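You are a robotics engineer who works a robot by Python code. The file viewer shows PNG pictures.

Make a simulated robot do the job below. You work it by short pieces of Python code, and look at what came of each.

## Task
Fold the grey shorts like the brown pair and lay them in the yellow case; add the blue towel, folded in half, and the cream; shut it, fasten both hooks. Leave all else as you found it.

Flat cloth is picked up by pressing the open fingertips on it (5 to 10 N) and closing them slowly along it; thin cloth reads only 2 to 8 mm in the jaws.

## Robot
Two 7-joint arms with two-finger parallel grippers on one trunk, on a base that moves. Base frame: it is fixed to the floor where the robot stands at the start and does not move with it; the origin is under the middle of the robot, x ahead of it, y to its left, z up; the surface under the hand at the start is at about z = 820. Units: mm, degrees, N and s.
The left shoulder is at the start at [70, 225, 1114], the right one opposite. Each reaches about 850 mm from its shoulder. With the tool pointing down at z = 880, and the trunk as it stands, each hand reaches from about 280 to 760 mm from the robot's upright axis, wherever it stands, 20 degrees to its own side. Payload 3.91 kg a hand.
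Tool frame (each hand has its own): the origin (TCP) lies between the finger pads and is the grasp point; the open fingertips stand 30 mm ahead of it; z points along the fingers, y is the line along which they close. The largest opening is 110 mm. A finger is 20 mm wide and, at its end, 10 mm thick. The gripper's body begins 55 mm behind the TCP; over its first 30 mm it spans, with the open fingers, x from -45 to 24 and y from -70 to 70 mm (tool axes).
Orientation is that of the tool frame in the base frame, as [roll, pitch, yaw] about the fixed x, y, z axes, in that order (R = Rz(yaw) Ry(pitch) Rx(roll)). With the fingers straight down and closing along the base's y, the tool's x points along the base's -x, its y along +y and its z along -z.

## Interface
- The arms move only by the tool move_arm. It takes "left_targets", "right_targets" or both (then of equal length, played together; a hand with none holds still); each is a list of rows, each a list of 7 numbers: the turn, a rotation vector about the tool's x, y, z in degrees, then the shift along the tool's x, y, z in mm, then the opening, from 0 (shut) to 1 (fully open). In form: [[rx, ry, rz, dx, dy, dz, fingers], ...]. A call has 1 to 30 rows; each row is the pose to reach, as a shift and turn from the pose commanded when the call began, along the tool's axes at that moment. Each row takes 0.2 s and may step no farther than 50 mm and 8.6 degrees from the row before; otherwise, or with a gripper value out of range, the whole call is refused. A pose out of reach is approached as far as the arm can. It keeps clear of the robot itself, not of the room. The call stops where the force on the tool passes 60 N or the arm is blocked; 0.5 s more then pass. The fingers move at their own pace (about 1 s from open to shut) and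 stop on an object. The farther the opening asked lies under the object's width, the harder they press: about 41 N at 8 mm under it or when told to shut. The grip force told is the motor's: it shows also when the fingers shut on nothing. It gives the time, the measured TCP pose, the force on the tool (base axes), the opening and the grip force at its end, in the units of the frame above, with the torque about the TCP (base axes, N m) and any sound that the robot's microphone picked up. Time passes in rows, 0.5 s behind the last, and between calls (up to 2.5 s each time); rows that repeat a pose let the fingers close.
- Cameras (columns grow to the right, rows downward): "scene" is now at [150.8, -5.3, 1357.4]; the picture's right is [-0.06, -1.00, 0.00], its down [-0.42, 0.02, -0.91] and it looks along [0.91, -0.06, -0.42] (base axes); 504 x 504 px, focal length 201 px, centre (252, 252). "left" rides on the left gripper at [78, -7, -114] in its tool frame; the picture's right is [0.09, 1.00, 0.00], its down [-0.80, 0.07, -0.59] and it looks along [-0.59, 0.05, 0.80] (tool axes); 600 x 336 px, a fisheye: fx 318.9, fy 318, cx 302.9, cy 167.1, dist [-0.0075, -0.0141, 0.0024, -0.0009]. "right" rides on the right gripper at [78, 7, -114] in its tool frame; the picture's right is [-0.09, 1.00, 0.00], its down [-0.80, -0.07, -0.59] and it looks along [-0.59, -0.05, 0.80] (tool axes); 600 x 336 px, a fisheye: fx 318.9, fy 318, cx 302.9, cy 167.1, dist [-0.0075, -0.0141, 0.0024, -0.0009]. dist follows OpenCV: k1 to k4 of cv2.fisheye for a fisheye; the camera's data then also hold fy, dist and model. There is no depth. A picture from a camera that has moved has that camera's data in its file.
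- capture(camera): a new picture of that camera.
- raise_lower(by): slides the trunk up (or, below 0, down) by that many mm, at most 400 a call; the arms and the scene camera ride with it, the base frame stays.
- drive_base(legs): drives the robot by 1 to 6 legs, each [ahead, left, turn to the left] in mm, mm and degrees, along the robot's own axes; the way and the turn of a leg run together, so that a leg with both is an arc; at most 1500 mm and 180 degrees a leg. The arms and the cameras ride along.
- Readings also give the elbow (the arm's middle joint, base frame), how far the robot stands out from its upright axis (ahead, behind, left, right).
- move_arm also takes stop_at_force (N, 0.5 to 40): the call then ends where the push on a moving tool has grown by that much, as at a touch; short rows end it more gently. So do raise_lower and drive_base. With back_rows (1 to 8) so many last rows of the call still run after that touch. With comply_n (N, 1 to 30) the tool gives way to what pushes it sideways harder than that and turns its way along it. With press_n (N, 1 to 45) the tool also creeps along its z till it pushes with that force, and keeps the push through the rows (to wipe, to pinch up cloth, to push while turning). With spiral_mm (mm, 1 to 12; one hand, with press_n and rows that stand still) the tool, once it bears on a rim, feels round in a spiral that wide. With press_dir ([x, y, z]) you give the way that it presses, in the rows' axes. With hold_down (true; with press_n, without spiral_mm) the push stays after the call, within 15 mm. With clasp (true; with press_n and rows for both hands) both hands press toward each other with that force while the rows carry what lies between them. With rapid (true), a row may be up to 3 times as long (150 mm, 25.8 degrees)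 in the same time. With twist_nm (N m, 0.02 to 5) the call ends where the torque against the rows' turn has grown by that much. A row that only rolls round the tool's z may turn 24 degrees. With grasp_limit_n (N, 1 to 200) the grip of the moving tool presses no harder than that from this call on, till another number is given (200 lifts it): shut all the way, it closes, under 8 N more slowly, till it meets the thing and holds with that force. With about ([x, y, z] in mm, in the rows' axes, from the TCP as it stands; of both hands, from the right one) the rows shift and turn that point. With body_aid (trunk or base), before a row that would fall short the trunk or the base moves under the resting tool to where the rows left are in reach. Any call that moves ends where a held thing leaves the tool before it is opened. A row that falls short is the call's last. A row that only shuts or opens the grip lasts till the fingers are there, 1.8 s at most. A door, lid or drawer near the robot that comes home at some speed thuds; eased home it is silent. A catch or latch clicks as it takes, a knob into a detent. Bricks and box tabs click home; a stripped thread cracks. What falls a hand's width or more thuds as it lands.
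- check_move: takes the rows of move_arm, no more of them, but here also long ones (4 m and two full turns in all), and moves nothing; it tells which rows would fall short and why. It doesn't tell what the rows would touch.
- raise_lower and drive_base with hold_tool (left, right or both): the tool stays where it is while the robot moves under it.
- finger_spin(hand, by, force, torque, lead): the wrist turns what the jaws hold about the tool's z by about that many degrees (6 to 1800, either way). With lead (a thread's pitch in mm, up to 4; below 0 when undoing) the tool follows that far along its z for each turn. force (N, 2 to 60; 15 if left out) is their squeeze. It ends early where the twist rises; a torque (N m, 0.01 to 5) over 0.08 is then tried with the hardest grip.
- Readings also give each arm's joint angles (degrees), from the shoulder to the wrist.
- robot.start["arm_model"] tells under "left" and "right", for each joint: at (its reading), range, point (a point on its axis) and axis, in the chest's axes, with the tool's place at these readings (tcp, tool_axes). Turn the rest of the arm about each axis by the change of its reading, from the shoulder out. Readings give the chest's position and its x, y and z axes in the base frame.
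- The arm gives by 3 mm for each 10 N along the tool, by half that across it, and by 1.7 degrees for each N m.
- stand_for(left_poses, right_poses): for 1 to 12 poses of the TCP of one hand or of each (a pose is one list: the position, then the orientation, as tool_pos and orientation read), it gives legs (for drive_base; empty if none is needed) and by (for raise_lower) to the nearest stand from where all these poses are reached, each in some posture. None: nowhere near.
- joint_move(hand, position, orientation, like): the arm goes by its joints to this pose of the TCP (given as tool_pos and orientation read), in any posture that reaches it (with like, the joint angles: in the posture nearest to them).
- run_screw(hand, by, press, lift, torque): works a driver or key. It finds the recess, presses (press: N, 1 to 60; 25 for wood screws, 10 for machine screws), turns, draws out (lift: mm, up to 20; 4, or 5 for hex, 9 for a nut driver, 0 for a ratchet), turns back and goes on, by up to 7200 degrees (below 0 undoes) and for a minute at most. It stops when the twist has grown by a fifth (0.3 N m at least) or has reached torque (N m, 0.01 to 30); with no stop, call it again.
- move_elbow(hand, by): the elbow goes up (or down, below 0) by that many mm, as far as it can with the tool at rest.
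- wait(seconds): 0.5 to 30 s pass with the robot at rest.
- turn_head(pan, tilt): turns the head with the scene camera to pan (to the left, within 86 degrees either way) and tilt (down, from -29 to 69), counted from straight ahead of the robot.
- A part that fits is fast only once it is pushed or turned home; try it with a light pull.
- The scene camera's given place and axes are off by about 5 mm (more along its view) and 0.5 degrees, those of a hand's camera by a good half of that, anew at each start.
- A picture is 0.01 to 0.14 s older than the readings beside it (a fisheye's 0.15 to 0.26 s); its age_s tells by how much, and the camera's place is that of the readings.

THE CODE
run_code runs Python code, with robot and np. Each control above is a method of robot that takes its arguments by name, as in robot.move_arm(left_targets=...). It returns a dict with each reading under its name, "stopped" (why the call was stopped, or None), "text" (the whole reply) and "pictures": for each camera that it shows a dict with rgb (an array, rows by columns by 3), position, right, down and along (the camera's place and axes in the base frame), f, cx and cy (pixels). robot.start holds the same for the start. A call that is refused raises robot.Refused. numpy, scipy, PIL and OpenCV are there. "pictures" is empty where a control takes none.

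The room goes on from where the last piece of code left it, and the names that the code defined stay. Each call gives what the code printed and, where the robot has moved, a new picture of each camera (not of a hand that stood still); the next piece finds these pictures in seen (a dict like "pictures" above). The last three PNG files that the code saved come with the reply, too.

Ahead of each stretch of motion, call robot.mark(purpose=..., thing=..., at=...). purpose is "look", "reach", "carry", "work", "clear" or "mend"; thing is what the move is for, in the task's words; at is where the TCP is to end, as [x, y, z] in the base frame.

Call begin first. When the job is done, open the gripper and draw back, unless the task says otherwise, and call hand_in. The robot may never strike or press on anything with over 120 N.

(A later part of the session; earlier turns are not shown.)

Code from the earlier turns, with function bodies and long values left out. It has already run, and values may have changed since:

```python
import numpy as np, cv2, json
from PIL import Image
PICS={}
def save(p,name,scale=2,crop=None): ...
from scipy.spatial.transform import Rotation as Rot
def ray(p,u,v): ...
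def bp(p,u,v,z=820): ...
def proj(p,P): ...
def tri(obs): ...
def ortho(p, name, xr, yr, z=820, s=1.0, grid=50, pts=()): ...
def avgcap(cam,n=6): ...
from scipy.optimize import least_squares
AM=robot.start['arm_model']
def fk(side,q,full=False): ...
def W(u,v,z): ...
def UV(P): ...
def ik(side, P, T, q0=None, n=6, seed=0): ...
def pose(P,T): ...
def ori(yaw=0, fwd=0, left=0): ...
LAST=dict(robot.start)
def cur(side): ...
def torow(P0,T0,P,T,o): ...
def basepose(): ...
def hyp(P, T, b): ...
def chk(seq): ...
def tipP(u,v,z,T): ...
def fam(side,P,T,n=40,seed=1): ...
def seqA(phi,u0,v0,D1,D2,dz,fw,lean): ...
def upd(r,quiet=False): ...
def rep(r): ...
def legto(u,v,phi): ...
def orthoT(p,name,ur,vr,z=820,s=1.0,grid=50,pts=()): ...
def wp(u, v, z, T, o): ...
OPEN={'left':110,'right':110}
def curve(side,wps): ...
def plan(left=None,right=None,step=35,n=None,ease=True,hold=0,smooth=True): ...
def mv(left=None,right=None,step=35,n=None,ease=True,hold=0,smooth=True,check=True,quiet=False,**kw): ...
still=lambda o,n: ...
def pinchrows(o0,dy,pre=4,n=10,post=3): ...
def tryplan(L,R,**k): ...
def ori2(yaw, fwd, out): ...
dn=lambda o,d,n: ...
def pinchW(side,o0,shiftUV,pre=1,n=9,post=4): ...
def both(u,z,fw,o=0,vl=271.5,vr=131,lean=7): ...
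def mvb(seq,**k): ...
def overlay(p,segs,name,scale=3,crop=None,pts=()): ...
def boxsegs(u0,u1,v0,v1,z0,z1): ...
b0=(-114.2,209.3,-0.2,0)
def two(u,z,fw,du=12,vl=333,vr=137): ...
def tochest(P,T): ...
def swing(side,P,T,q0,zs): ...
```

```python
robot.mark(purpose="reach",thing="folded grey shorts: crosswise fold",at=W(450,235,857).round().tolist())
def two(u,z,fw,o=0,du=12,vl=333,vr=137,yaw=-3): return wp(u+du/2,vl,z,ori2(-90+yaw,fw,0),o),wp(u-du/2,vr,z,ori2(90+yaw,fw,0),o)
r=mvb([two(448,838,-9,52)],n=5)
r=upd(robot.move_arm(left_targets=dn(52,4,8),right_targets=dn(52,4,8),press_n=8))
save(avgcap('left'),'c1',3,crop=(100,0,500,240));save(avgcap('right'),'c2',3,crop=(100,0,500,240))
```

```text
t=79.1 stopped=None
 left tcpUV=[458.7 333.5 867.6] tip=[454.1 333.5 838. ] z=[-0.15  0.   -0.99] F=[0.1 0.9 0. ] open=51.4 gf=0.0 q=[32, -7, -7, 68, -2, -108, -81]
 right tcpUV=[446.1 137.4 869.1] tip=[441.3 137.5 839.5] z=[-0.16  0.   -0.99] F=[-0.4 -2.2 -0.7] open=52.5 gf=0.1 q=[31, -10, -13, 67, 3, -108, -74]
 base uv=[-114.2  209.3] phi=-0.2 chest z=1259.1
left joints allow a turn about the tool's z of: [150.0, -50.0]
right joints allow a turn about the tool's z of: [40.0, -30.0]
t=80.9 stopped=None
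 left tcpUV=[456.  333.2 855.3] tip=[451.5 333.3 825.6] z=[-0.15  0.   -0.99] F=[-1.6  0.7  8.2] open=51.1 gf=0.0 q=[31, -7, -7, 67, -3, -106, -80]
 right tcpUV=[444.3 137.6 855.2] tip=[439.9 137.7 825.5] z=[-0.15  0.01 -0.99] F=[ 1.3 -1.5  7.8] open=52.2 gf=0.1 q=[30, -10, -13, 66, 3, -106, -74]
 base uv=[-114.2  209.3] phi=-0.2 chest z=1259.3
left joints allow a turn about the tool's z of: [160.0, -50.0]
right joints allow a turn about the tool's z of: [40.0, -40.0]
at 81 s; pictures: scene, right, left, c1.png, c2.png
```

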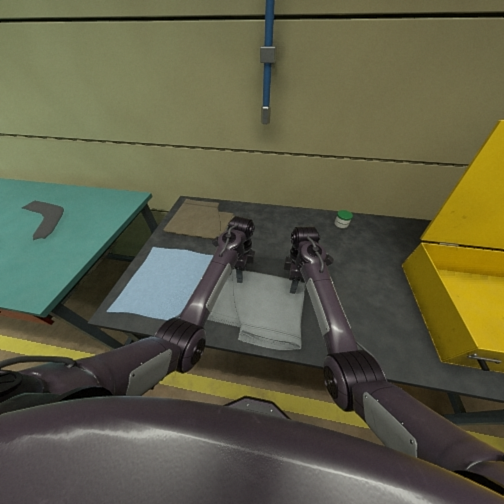

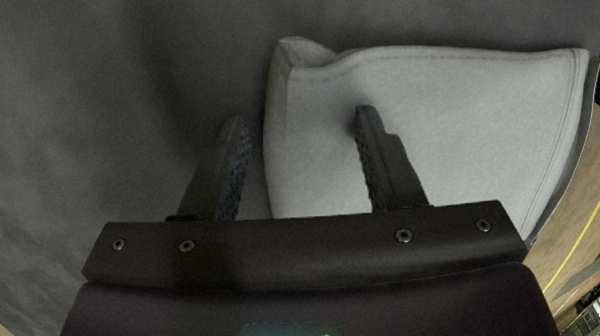

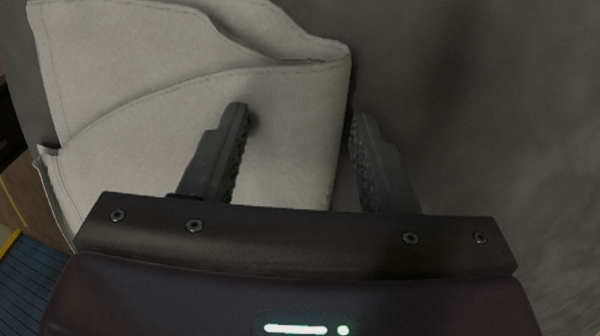

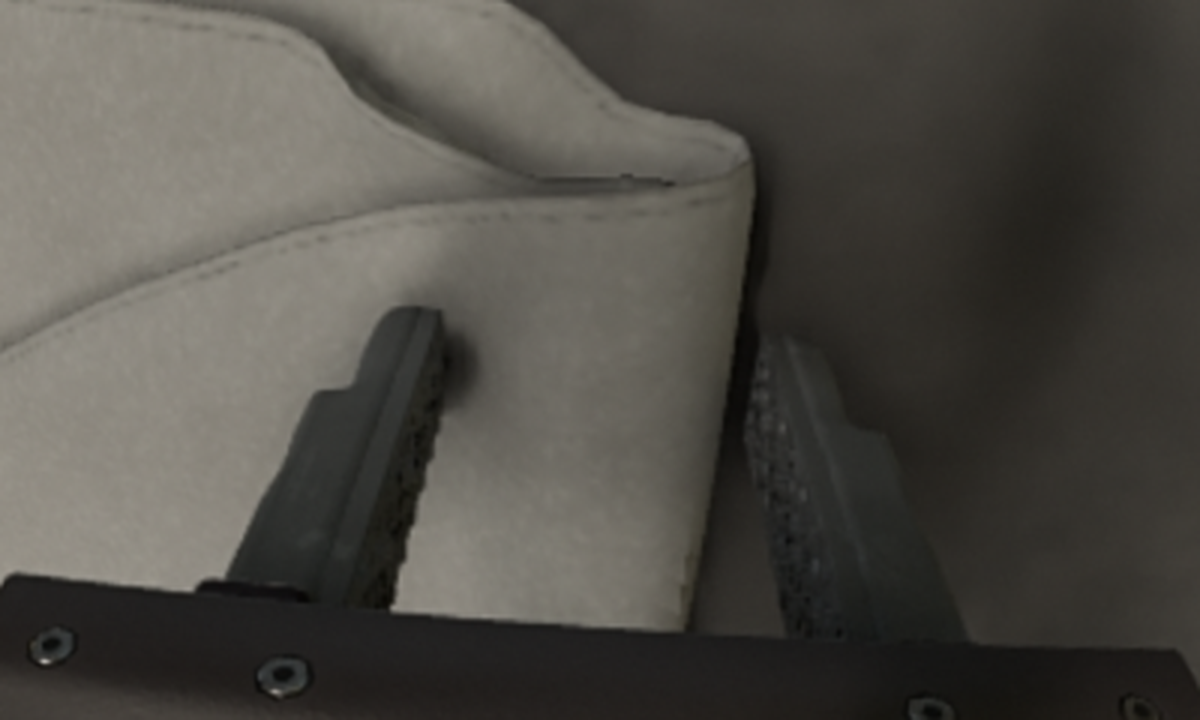

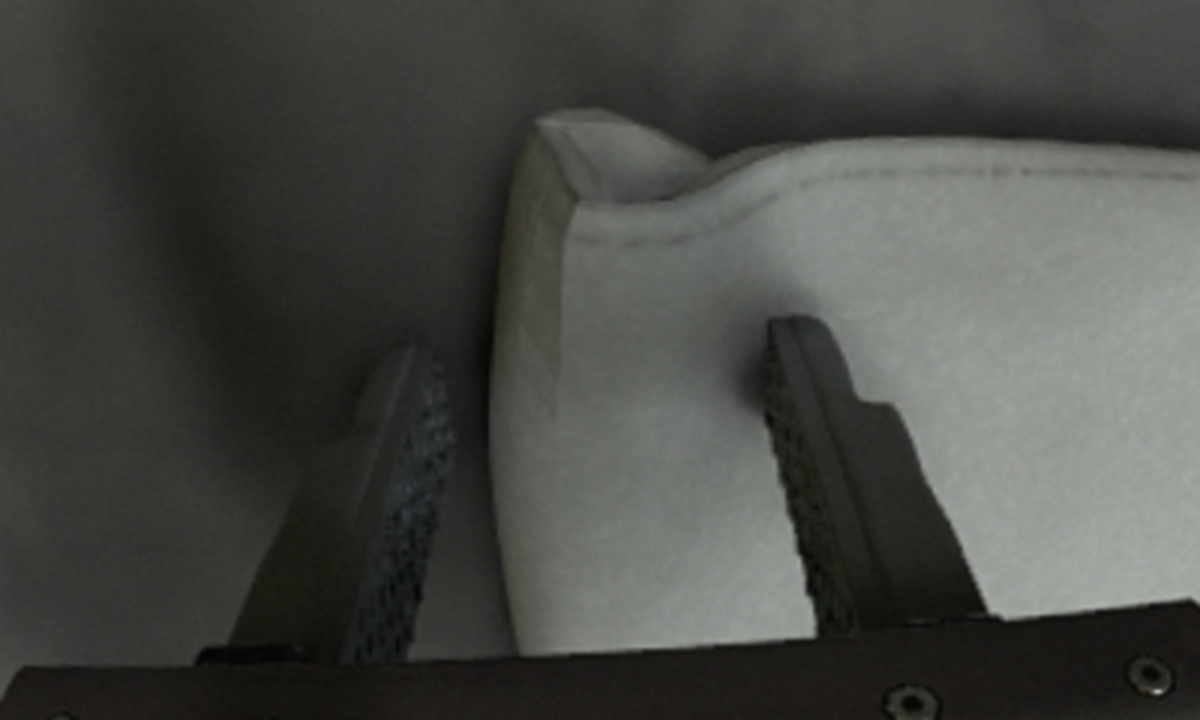

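```python
robot.mark(purpose="work",thing="folded grey shorts: pinch the fold",at=W(432,235,857).round().tolist())
r=upd(robot.move_arm(left_targets=pinchW('left',52,[-18,0,0]),right_targets=pinchW('right',52,[-18,0,0]),press_n=8))
OPEN.update(left=0,right=0)
save(avgcap('left'),'c1',4,crop=(160,0,440,220));save(avgcap('right'),'c2',4,crop=(160,0,440,220))
```

```text
t=83.9 stopped=None
 left tcpUV=[440.  332.3 860.1] tip=[435.4 332.3 830.5] z=[-0.15  0.   -0.99] F=[ 2.4 -0.9  8.5] open=10.0 gf=37.7 q=[28, -7, -7, 72, -3, -109, -80]
 right tcpUV=[426.8 138.9 859.7] tip=[422.2 139.2 830.1] z=[-0.15  0.01 -0.99] F=[0.6 1.  7.7] open=8.5 gf=41.6 q=[27, -10, -14, 72, 3, -108, -73]
 base uv=[-114.2  209.3] phi=-0.2 chest z=1259.2
left joints allow a turn about the tool's z of: [130.0, -50.0]
right joints allow a turn about the tool's z of: [40.0, -10.0]
at 84 s; pictures: scene, right, left, c1.png, c2.png
```

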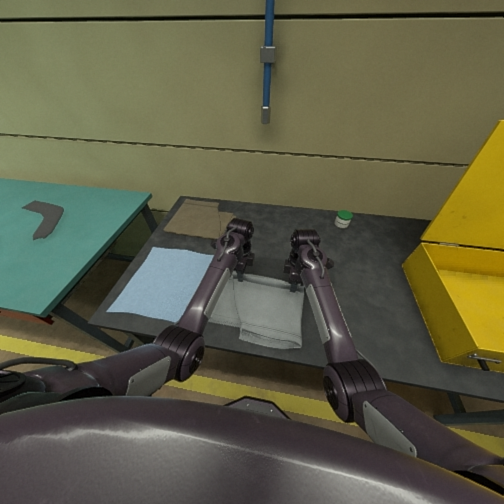

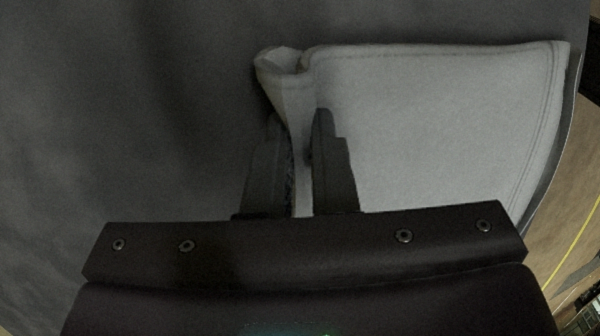

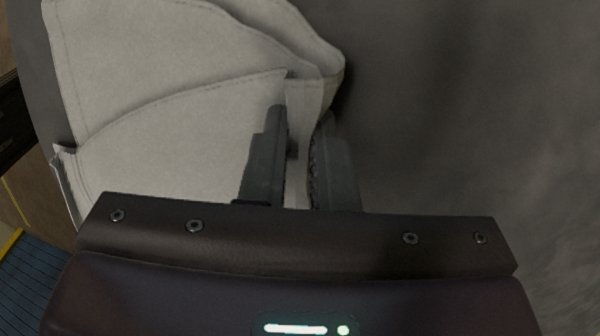

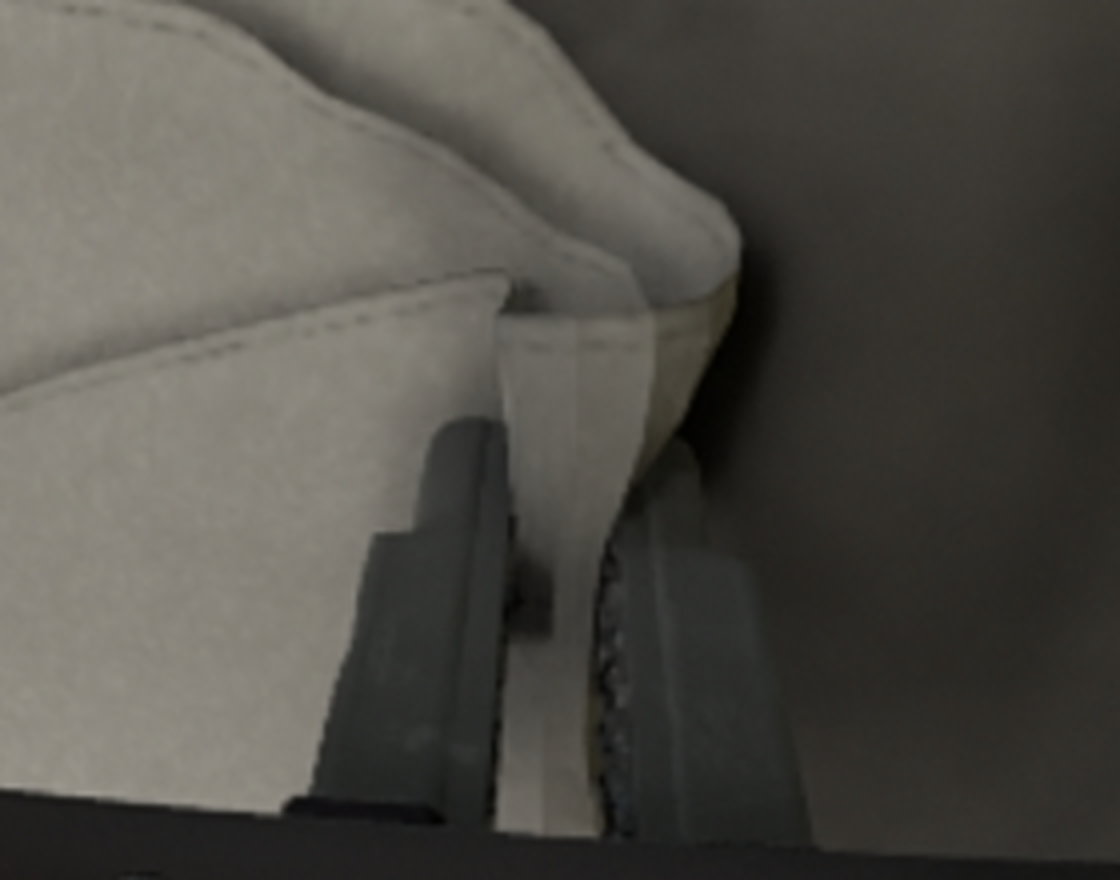

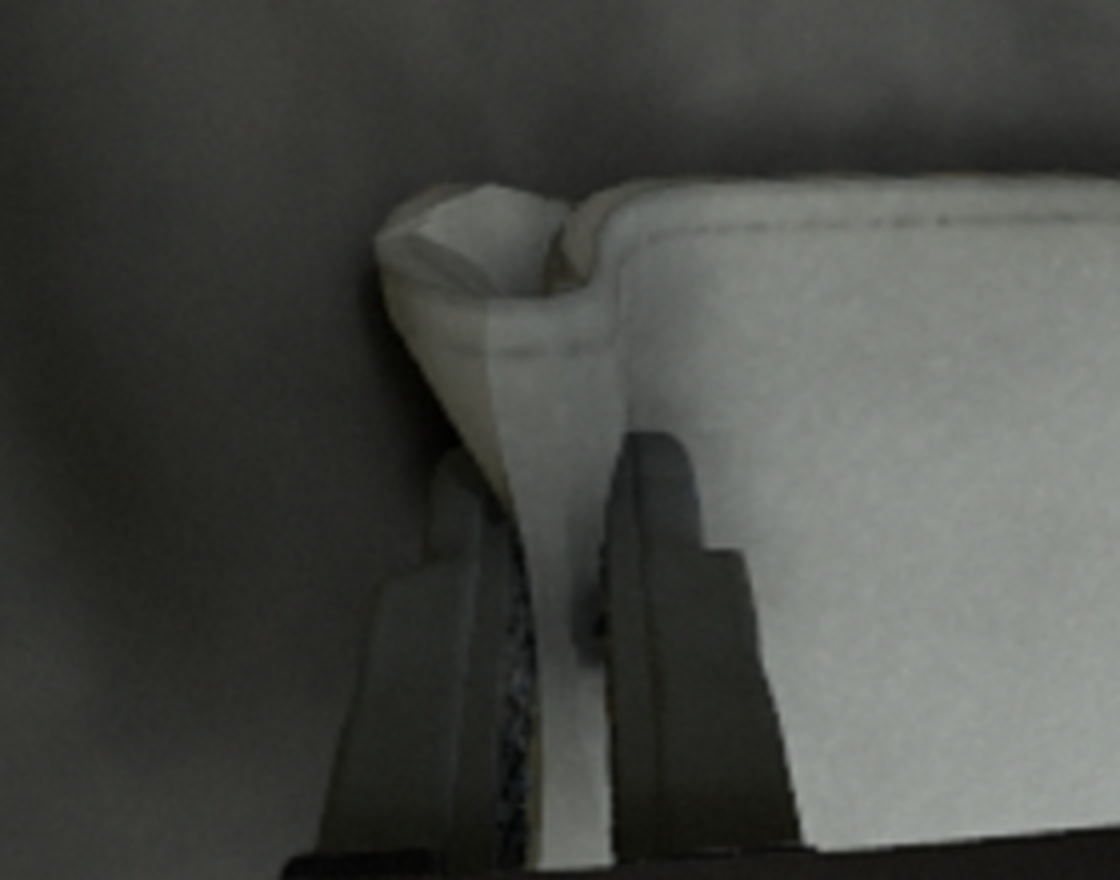

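```python
robot.mark(purpose="carry",thing="folded grey shorts into the yellow case",at=W(320,235,1085).round().tolist())
k=dict(vl=332.3,vr=139.2)
seq=[two(424,850,-6,0,13,**k),two(408,890,6,0,12,**k),two(378,975,26,0,10,**k),two(340,1060,39,0,8,**k)]
for n in(16,14,18):
    t=tryplan([s[0] for s in seq],[s[1] for s in seq],n=n);print(t)
    if 'every row' in t[1]: break
r=mvb(seq,n=n)
save(avgcap('scene'),'c1',4,crop=(140,150,380,400))
```

```text
(16, 'every row is in reach')
t=87.6 stopped=None
 left tcpUV=[ 324.3  333.  1078.8] tip=[ 343.   333.1 1055.3] z=[ 0.62  0.   -0.78] F=[-0.4 -0.4 -0.7] open=8.9 gf=32.5 q=[7, 14, -24, 141, -6, -106, -60]
 right tcpUV=[ 317.4  139.4 1078.6] tip=[ 336.1  139.2 1055.1] z=[ 0.62 -0.01 -0.78] F=[-0.9 -0.4 -3.2] open=7.8 gf=38.8 q=[19, 18, -41, 136, 0, -110, -44]
 base uv=[-114.2  209.3] phi=-0.2 chest z=1259.5
left joints allow a turn about the tool's z of: [120.0, -20.0]
right joints allow a turn about the tool's z of: [0.0, -140.0]
at 88 s; pictures: scene, right, left, c1.png
```

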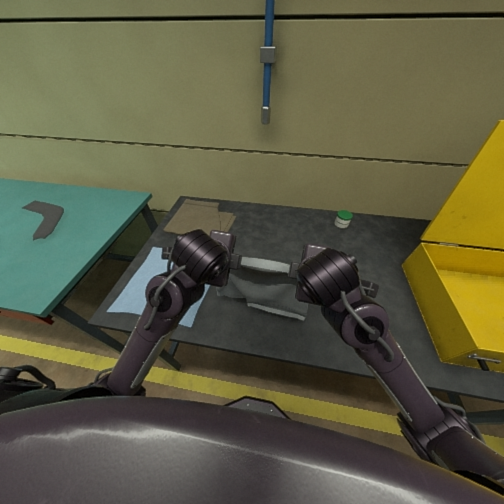

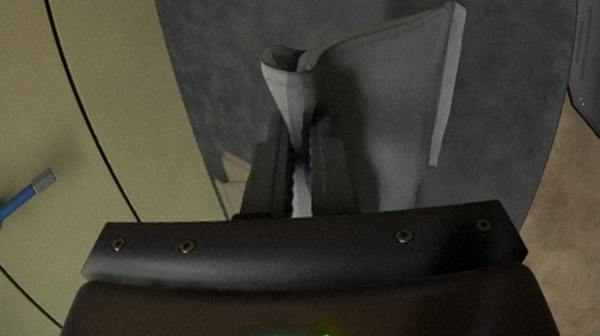

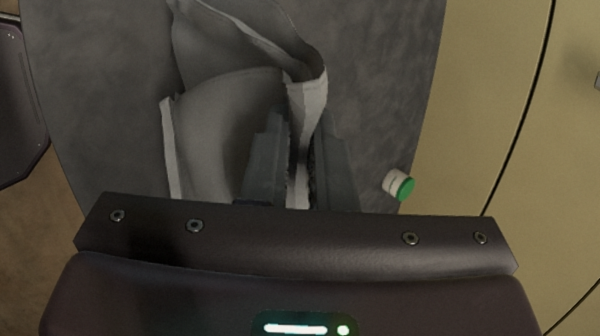

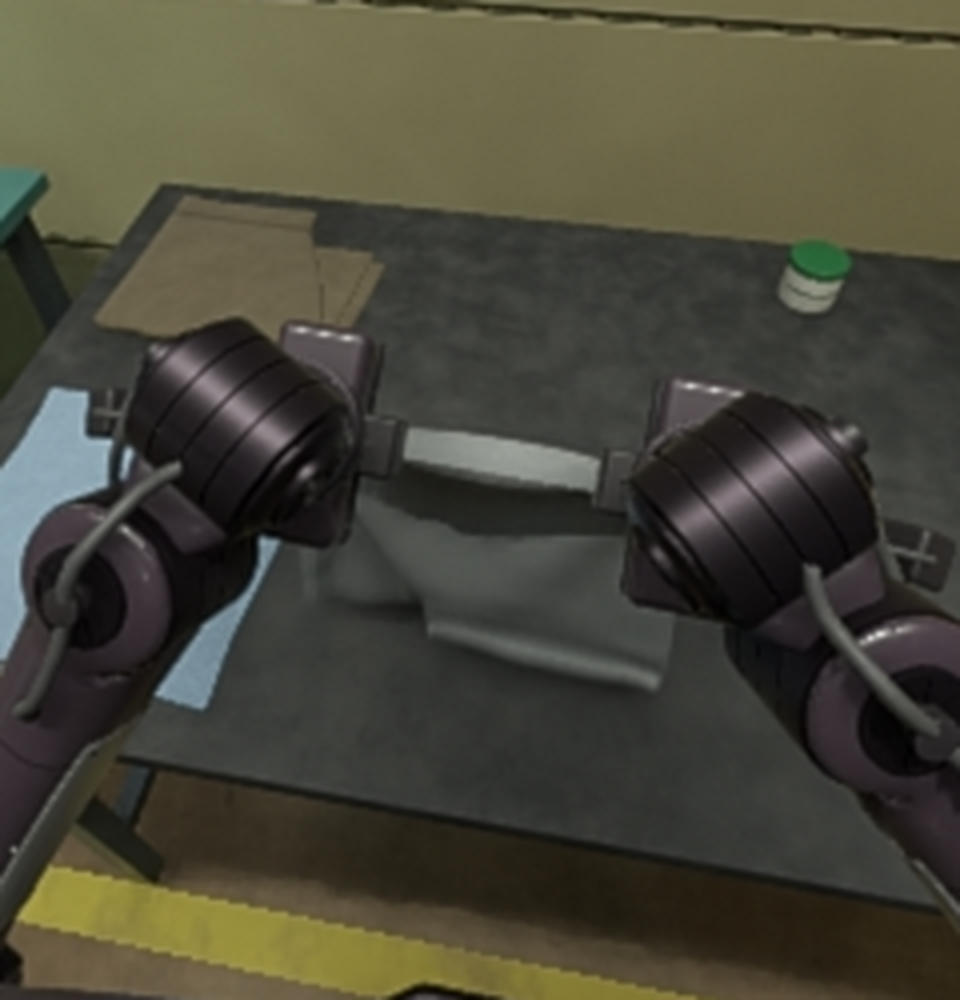

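```python
print('post foot',UV(bp(PICS['s2'],352,277,0)).round(),UV(bp(PICS['s2'],362,282,0)).round(),'door foot',UV(bp(PICS['s2'],374,286,0)).round(), LAST['stands out'])
robot.mark(purpose="carry",thing="folded grey shorts into the yellow case",at=W(285,-500,1230).round().tolist())
upd(robot.raise_lower(by=155))
PICS['s10']=avgcap('scene');PICS['l9']=avgcap('left');PICS['r9']=avgcap('right')
save(PICS['s10'],'c1',4,crop=(140,150,380,400))
save(PICS['l9'],'c2',2);save(PICS['r9'],'c3',2)
```

```text
post foot [  267. -1503.     0.] [  183. -1507.     0.] door foot [   93. -1533.     0.] [470.0, 260.0, 360.0, 380.0]
t=90.1 stopped=None
 left tcpUV=[ 325.   332.4 1233.5] tip=[ 343.8  332.6 1210.1] z=[ 0.63  0.   -0.78] F=[-0.7 -1.  -1.6] open=8.9 gf=32.7 q=[7, 14, -23, 141, -6, -106, -60]
 right tcpUV=[ 317.3  139.3 1232.5] tip=[ 336.   139.1 1209. ] z=[ 0.62 -0.01 -0.78] F=[-1.4 -1.2 -2.4] open=7.8 gf=38.7 q=[19, 18, -41, 136, 0, -110, -43]
 base uv=[-114.2  209.3] phi=-0.2 chest z=1414.2
at 91 s; pictures: scene, right, left, c1.png, c2.png, c3.png
```

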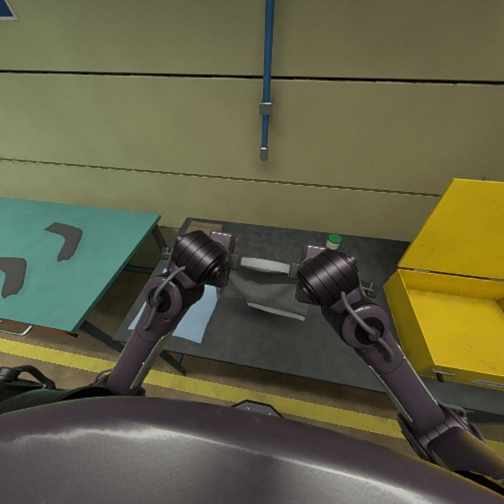

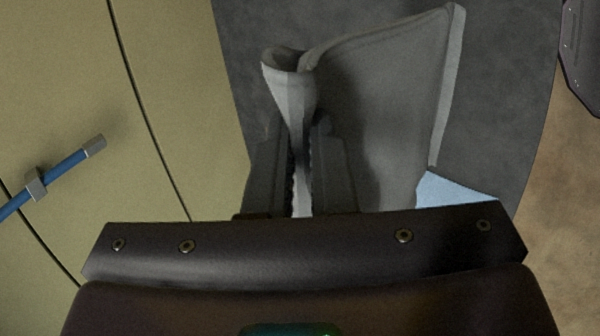

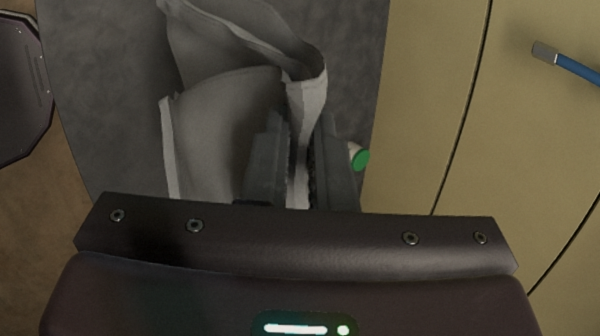

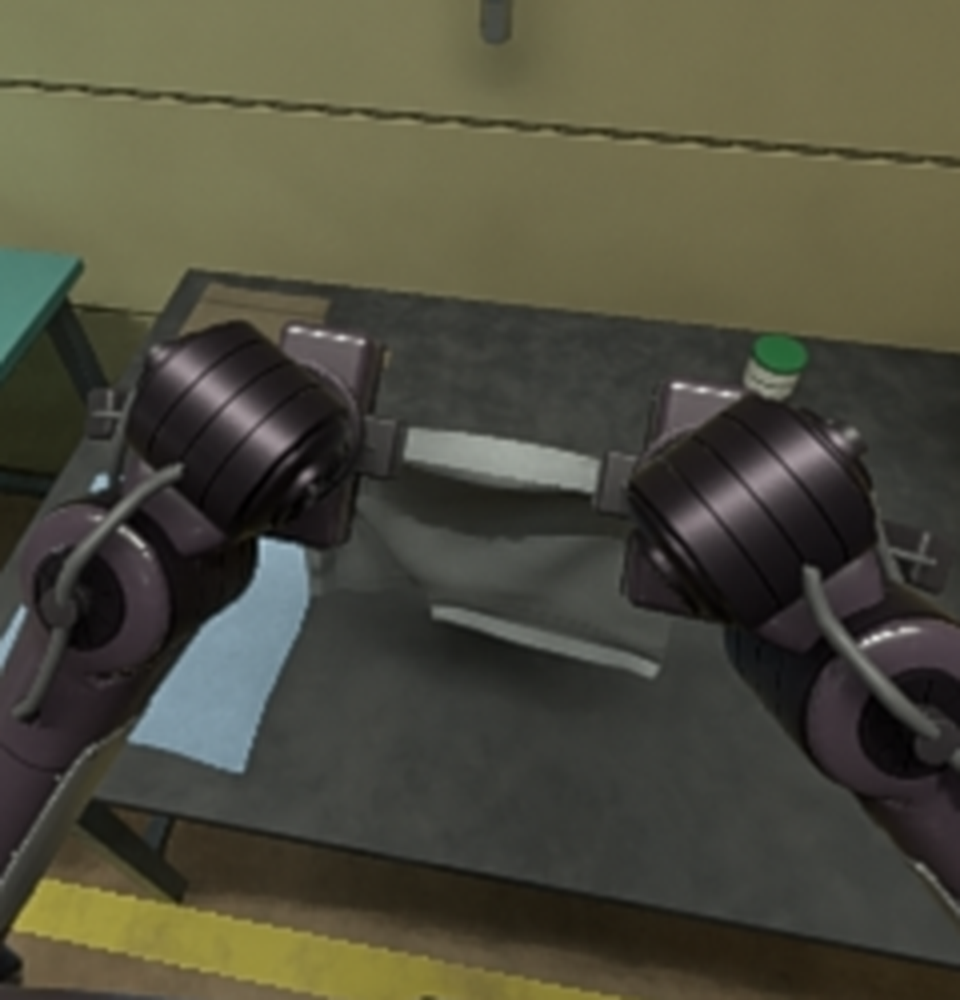

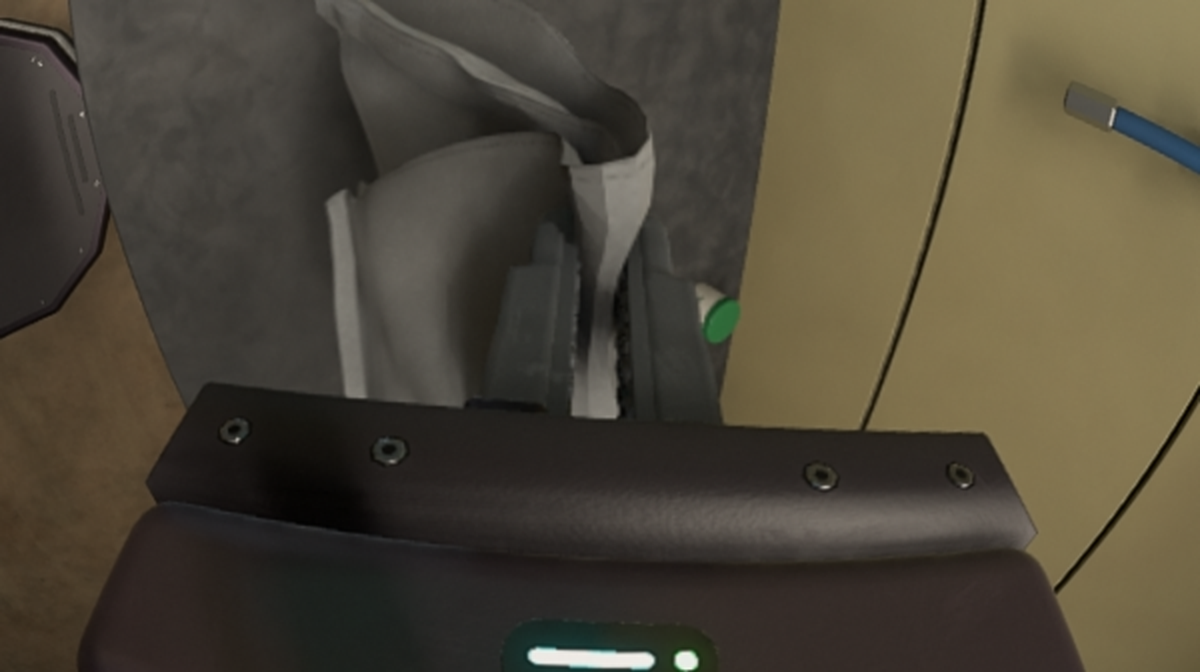

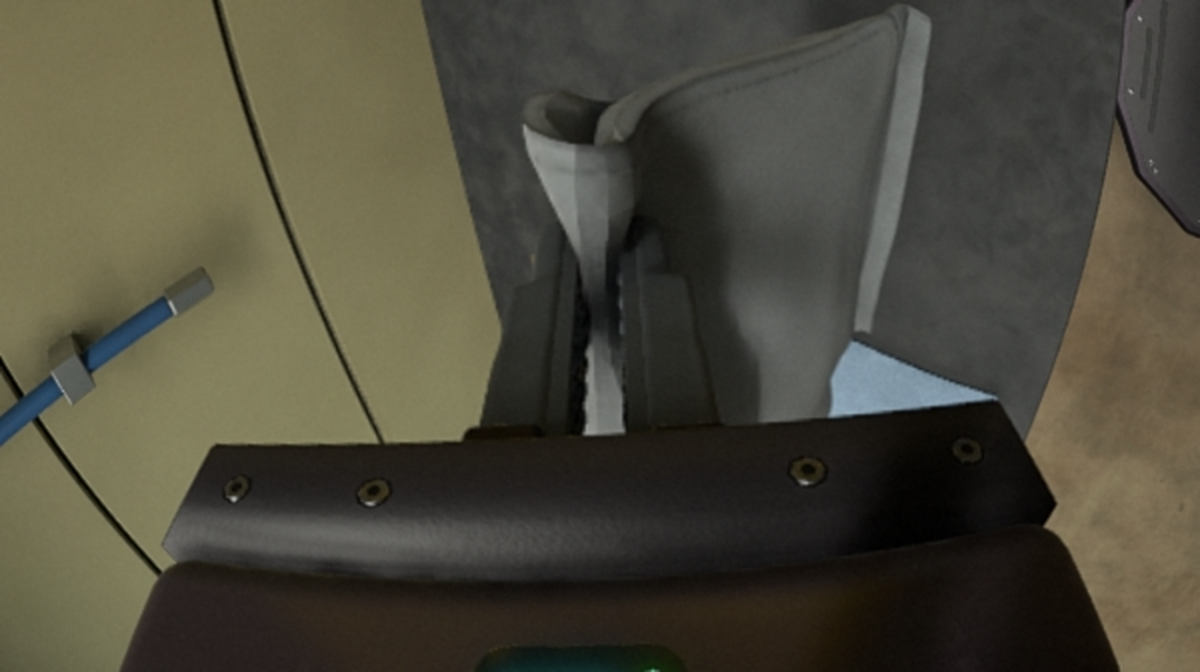

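```python
X,e=tri([(PICS['l9'],165,101.5),(PICS['r9'],434,166)]);print('rim corner',UV(X).round(),e)
X,e=tri([(PICS['s10'],140+657/4,150+672/4),(PICS['r9'],460,7)]);print('rim corner 2',UV(X).round(),e)
X,e=tri([(PICS['s10'],140+315/4,150+590/4),(PICS['l9'],161,3)]);print('hem corner',UV(X).round(),e)
```

```text
rim corner [ 320.  284. 1020.] [1.9, 1.9]
rim corner 2 [ 305.  105. 1021.] [4.3, 4.3]
hem corner [ 328.  385. 1030.] [0.3, 0.3]
at 91 s; pictures: none, as the robot has not moved
```

```python
robot.mark(purpose="carry",thing="folded grey shorts into the yellow case",at=W(296,-504,1233).round().tolist())
upd(robot.drive_base(legs=[legto(-139,-531,0)]))
upd(robot.turn_head(pan=0,tilt=52),True)
PICS['s11']=avgcap('scene');PICS['l10']=avgcap('left');PICS['r10']=avgcap('right')
S=boxsegs(259,619,-768,-295,820,949)
overlay(PICS['s11'],S,'c1',3,crop=(100,80,420,420))
Image.fromarray(np.vstack([overlay(PICS['l10'],S,None,2),overlay(PICS['r10'],S,None,2)])).save('c2.png')
```

```text
t=95.2 stopped=None
 left tcpUV=[ 302.1 -396.9 1234.1] tip=[ 320.9 -396.6 1210.8] z=[ 0.63  0.01 -0.78] F=[-1.8 -1.6 -1.7] open=8.9 gf=32.3 q=[7, 14, -23, 141, -6, -106, -60]
 right tcpUV=[ 297.1 -590.1 1233.4] tip=[ 315.8 -590.1 1210. ] z=[ 0.62  0.   -0.78] F=[-1.5 -1.  -3.3] open=7.8 gf=38.8 q=[19, 18, -41, 136, 0, -110, -43]
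 base uv=[-132.8 -532.1] phi=0.7 chest z=1414.3
at 97 s; pictures: scene, right, left, c1.png, c2.png
```

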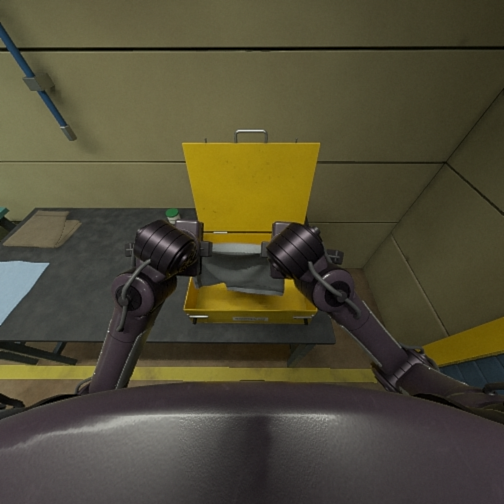

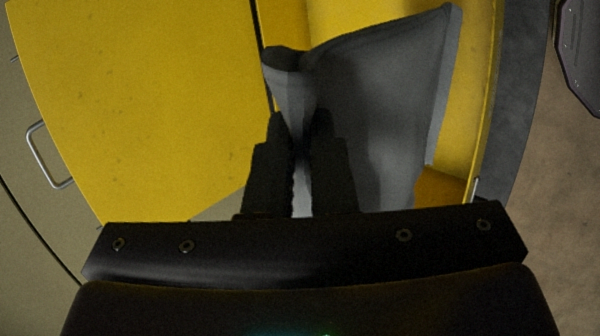

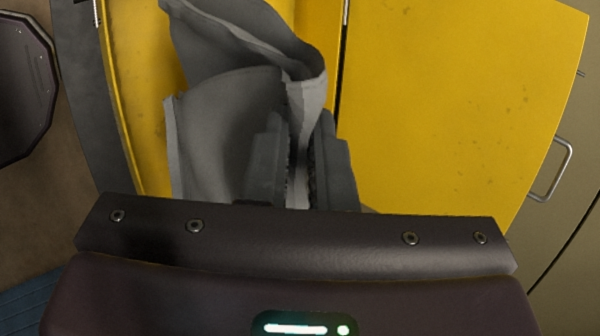

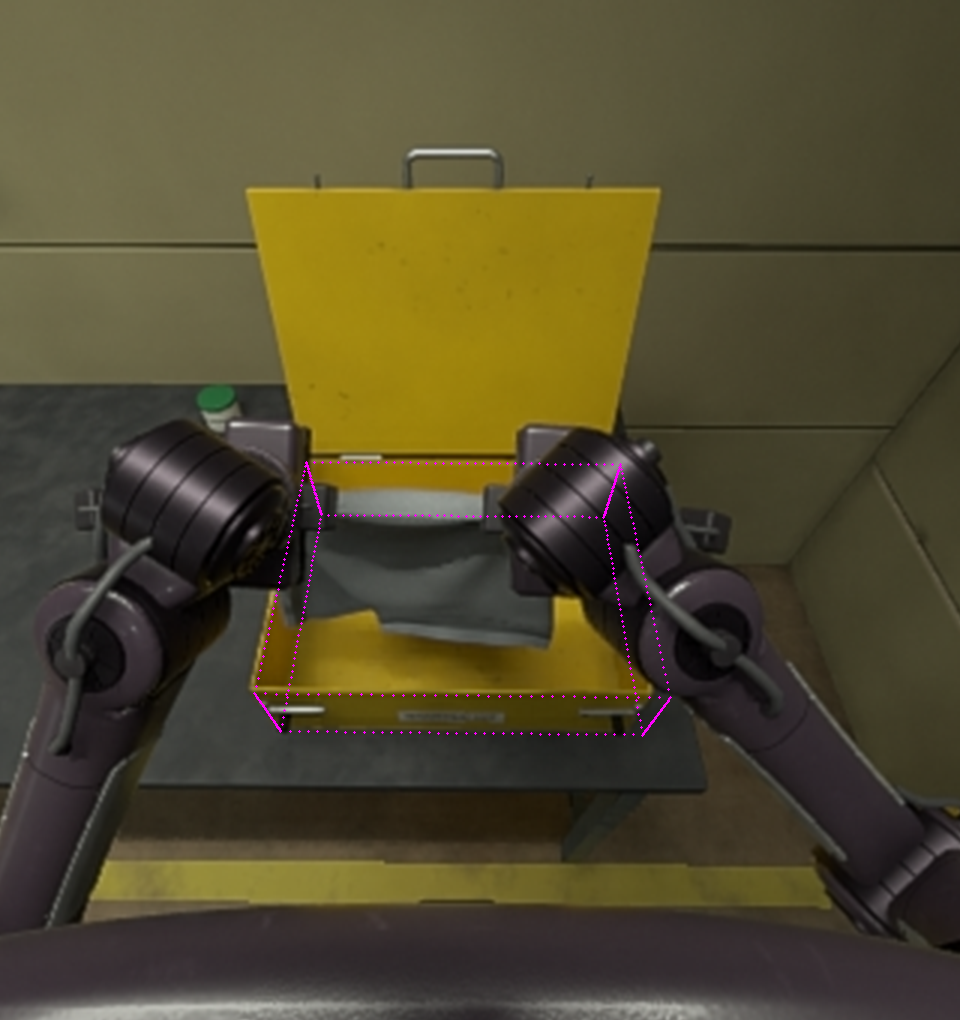

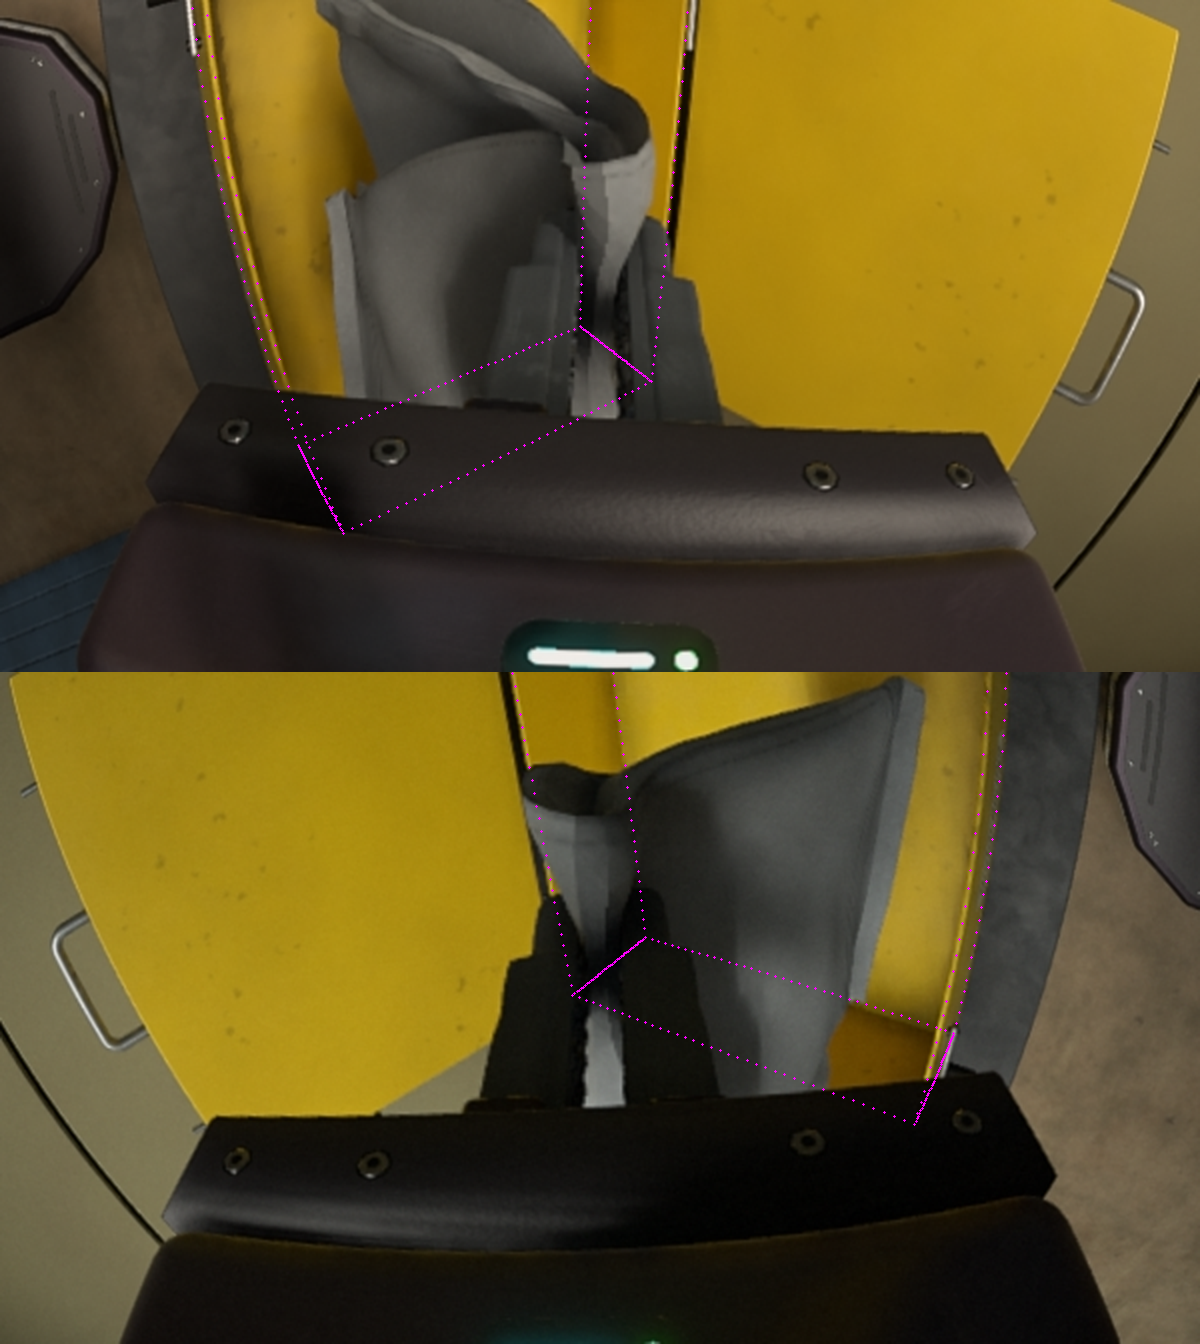

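```python
robot.mark(purpose="carry",thing="folded grey shorts into the yellow case",at=W(536,-508,872).round().tolist())
k=dict(vl=-412,vr=-605)
b1=(-132.8,-532.1,0.7,-160)
print(chk([(b1,*[w[:2] for w in two(u,z,f,0,6,**k)]) for u,z,f in((345,1030,36),(420,955,24),(490,890,12),(538,842,4))]))
upd(robot.raise_lower(by=-160))
seq=[two(350,1028,35,0,6,vl=-408,vr=-601),two(425,955,23,0,6,**k),two(495,885,11,0,6,**k),two(537,843,4,0,6,**k)]
for n in(18,16,20):
    t=tryplan([s[0] for s in seq],[s[1] for s in seq],n=n);print(t)
    if 'every row' in t[1]: break
r=mvb(seq,n=n)
PICS['s12']=avgcap('scene');save(PICS['s12'],'c1',5,crop=(150,190,360,380))
```

```text
every row is in reach
t=99.0 stopped=None
 left tcpUV=[ 301.6 -398.5 1074.7] tip=[ 320.5 -398.1 1051.4] z=[ 0.63  0.01 -0.78] F=[-1.1  0.2  0.3] open=8.9 gf=32.5 q=[7, 14, -23, 141, -7, -106, -60]
 right tcpUV=[ 297.  -591.2 1073.8] tip=[ 315.7 -591.1 1050.4] z=[ 0.62  0.   -0.78] F=[-1.5 -0.3 -2.1] open=7.8 gf=38.9 q=[19, 18, -41, 136, 0, -110, -43]
 base uv=[-132.8 -532.3] phi=0.7 chest z=1254.5
(18, 'every row is in reach')
t=103.1 stopped=None
 left tcpUV=[ 538.8 -412.7  872.6] tip=[ 541.  -412.8  842.7] z=[ 0.07 -0.   -1.  ] F=[-1.4  0.7  1.4] open=8.5 gf=31.7 q=[47, -7, -8, 45, -6, -88, -77]
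 right tcpUV=[ 532.1 -604.7  873.6] tip=[ 534.3 -604.7  843.7] z=[ 0.07 -0.   -1.  ] F=[-1.9  0.1  2.3] open=7.8 gf=39.2 q=[46, -10, -10, 47, -1, -89, -71]
 base uv=[-132.8 -532.3] phi=0.7 chest z=1254.5
left joints allow a turn about the tool's z of: [140.0, -310.0]
right joints allow a turn about the tool's z of: [100.0, -160.0]
at 103 s; pictures: scene, right, left, c1.png
```

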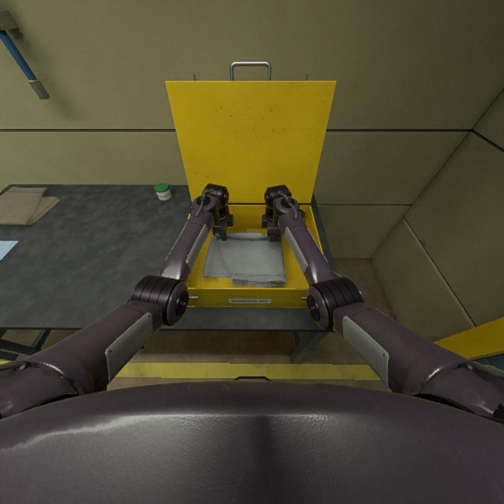

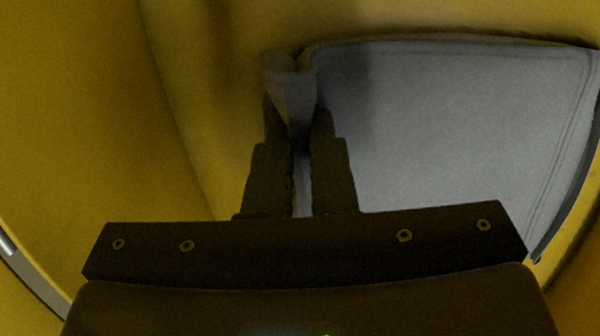

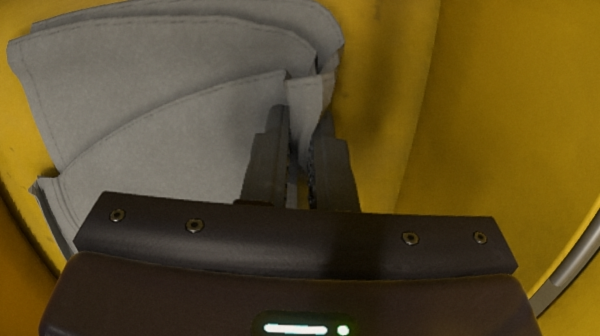

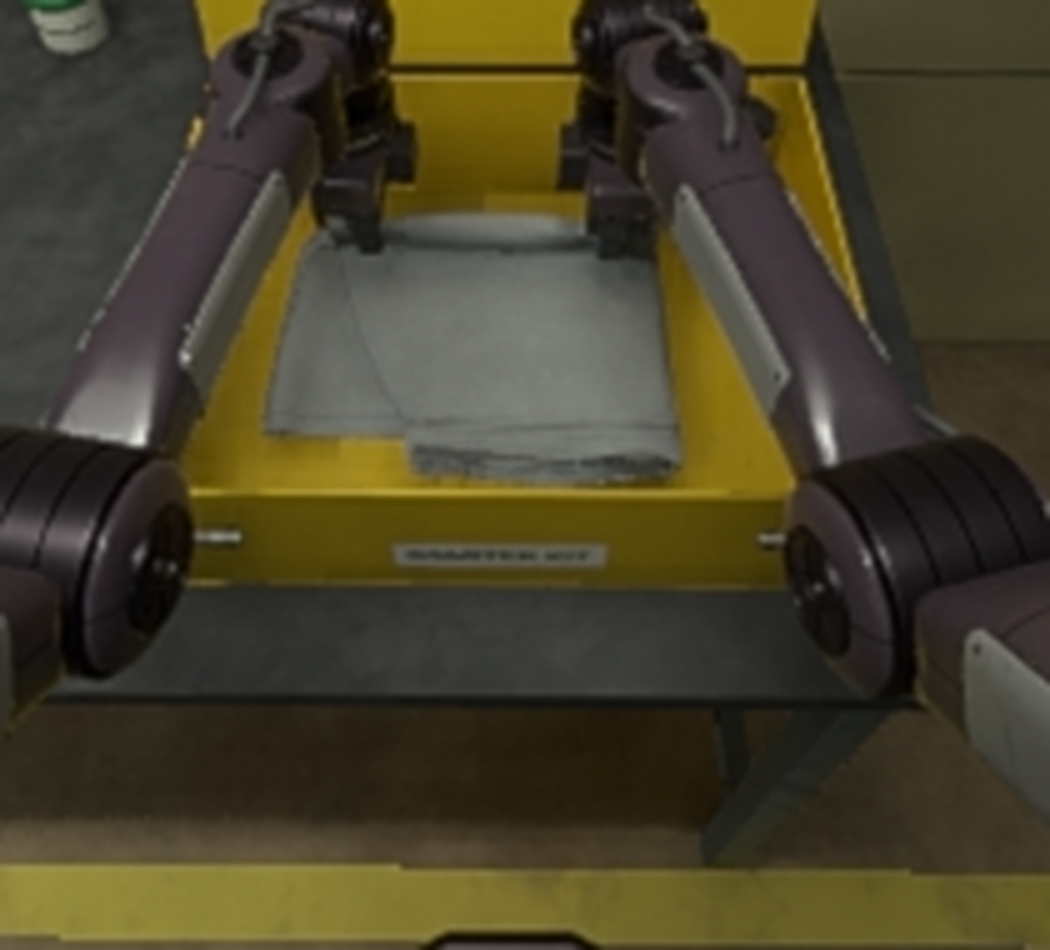

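```python
robot.mark(purpose="clear",thing="grey shorts: let go in the case",at=W(450,-508,1010).round().tolist())
seq=[two(538,848,4,44,6,**k),two(536,885,10,52,4,**k)]
print(tryplan([s[0] for s in seq],[s[1] for s in seq],n=8))
r=mvb(seq,n=8)
PICS['s12']=avgcap('scene');save(PICS['s12'],'c1',7,crop=(180,200,330,320))
PICS['l11']=avgcap('left');PICS['r11']=avgcap('right')
save(PICS['l11'],'c2',2);save(PICS['r11'],'c3',2)
```

```text
(8, 'every row is in reach')
t=105.5 stopped=None
 left tcpUV=[ 532.4 -411.1  914.1] tip=[ 537.6 -411.1  884.5] z=[ 0.17 -0.   -0.99] F=[ 0.   0.  -0.2] open=52.5 gf=0.1 q=[42, -6, -9, 61, -7, -93, -75]
 right tcpUV=[ 528.8 -606.   913.1] tip=[ 534.  -605.9  883.5] z=[ 0.17  0.   -0.99] F=[-1.2 -0.3 -1.2] open=52.9 gf=0.1 q=[41, -8, -13, 61, -1, -93, -70]
 base uv=[-132.8 -532.3] phi=0.7 chest z=1254.5
left joints allow a turn about the tool's z of: [180.0, -160.0]
right joints allow a turn about the tool's z of: [130.0, -190.0]
at 105 s; pictures: scene, right, left, c1.png, c2.png, c3.png
```

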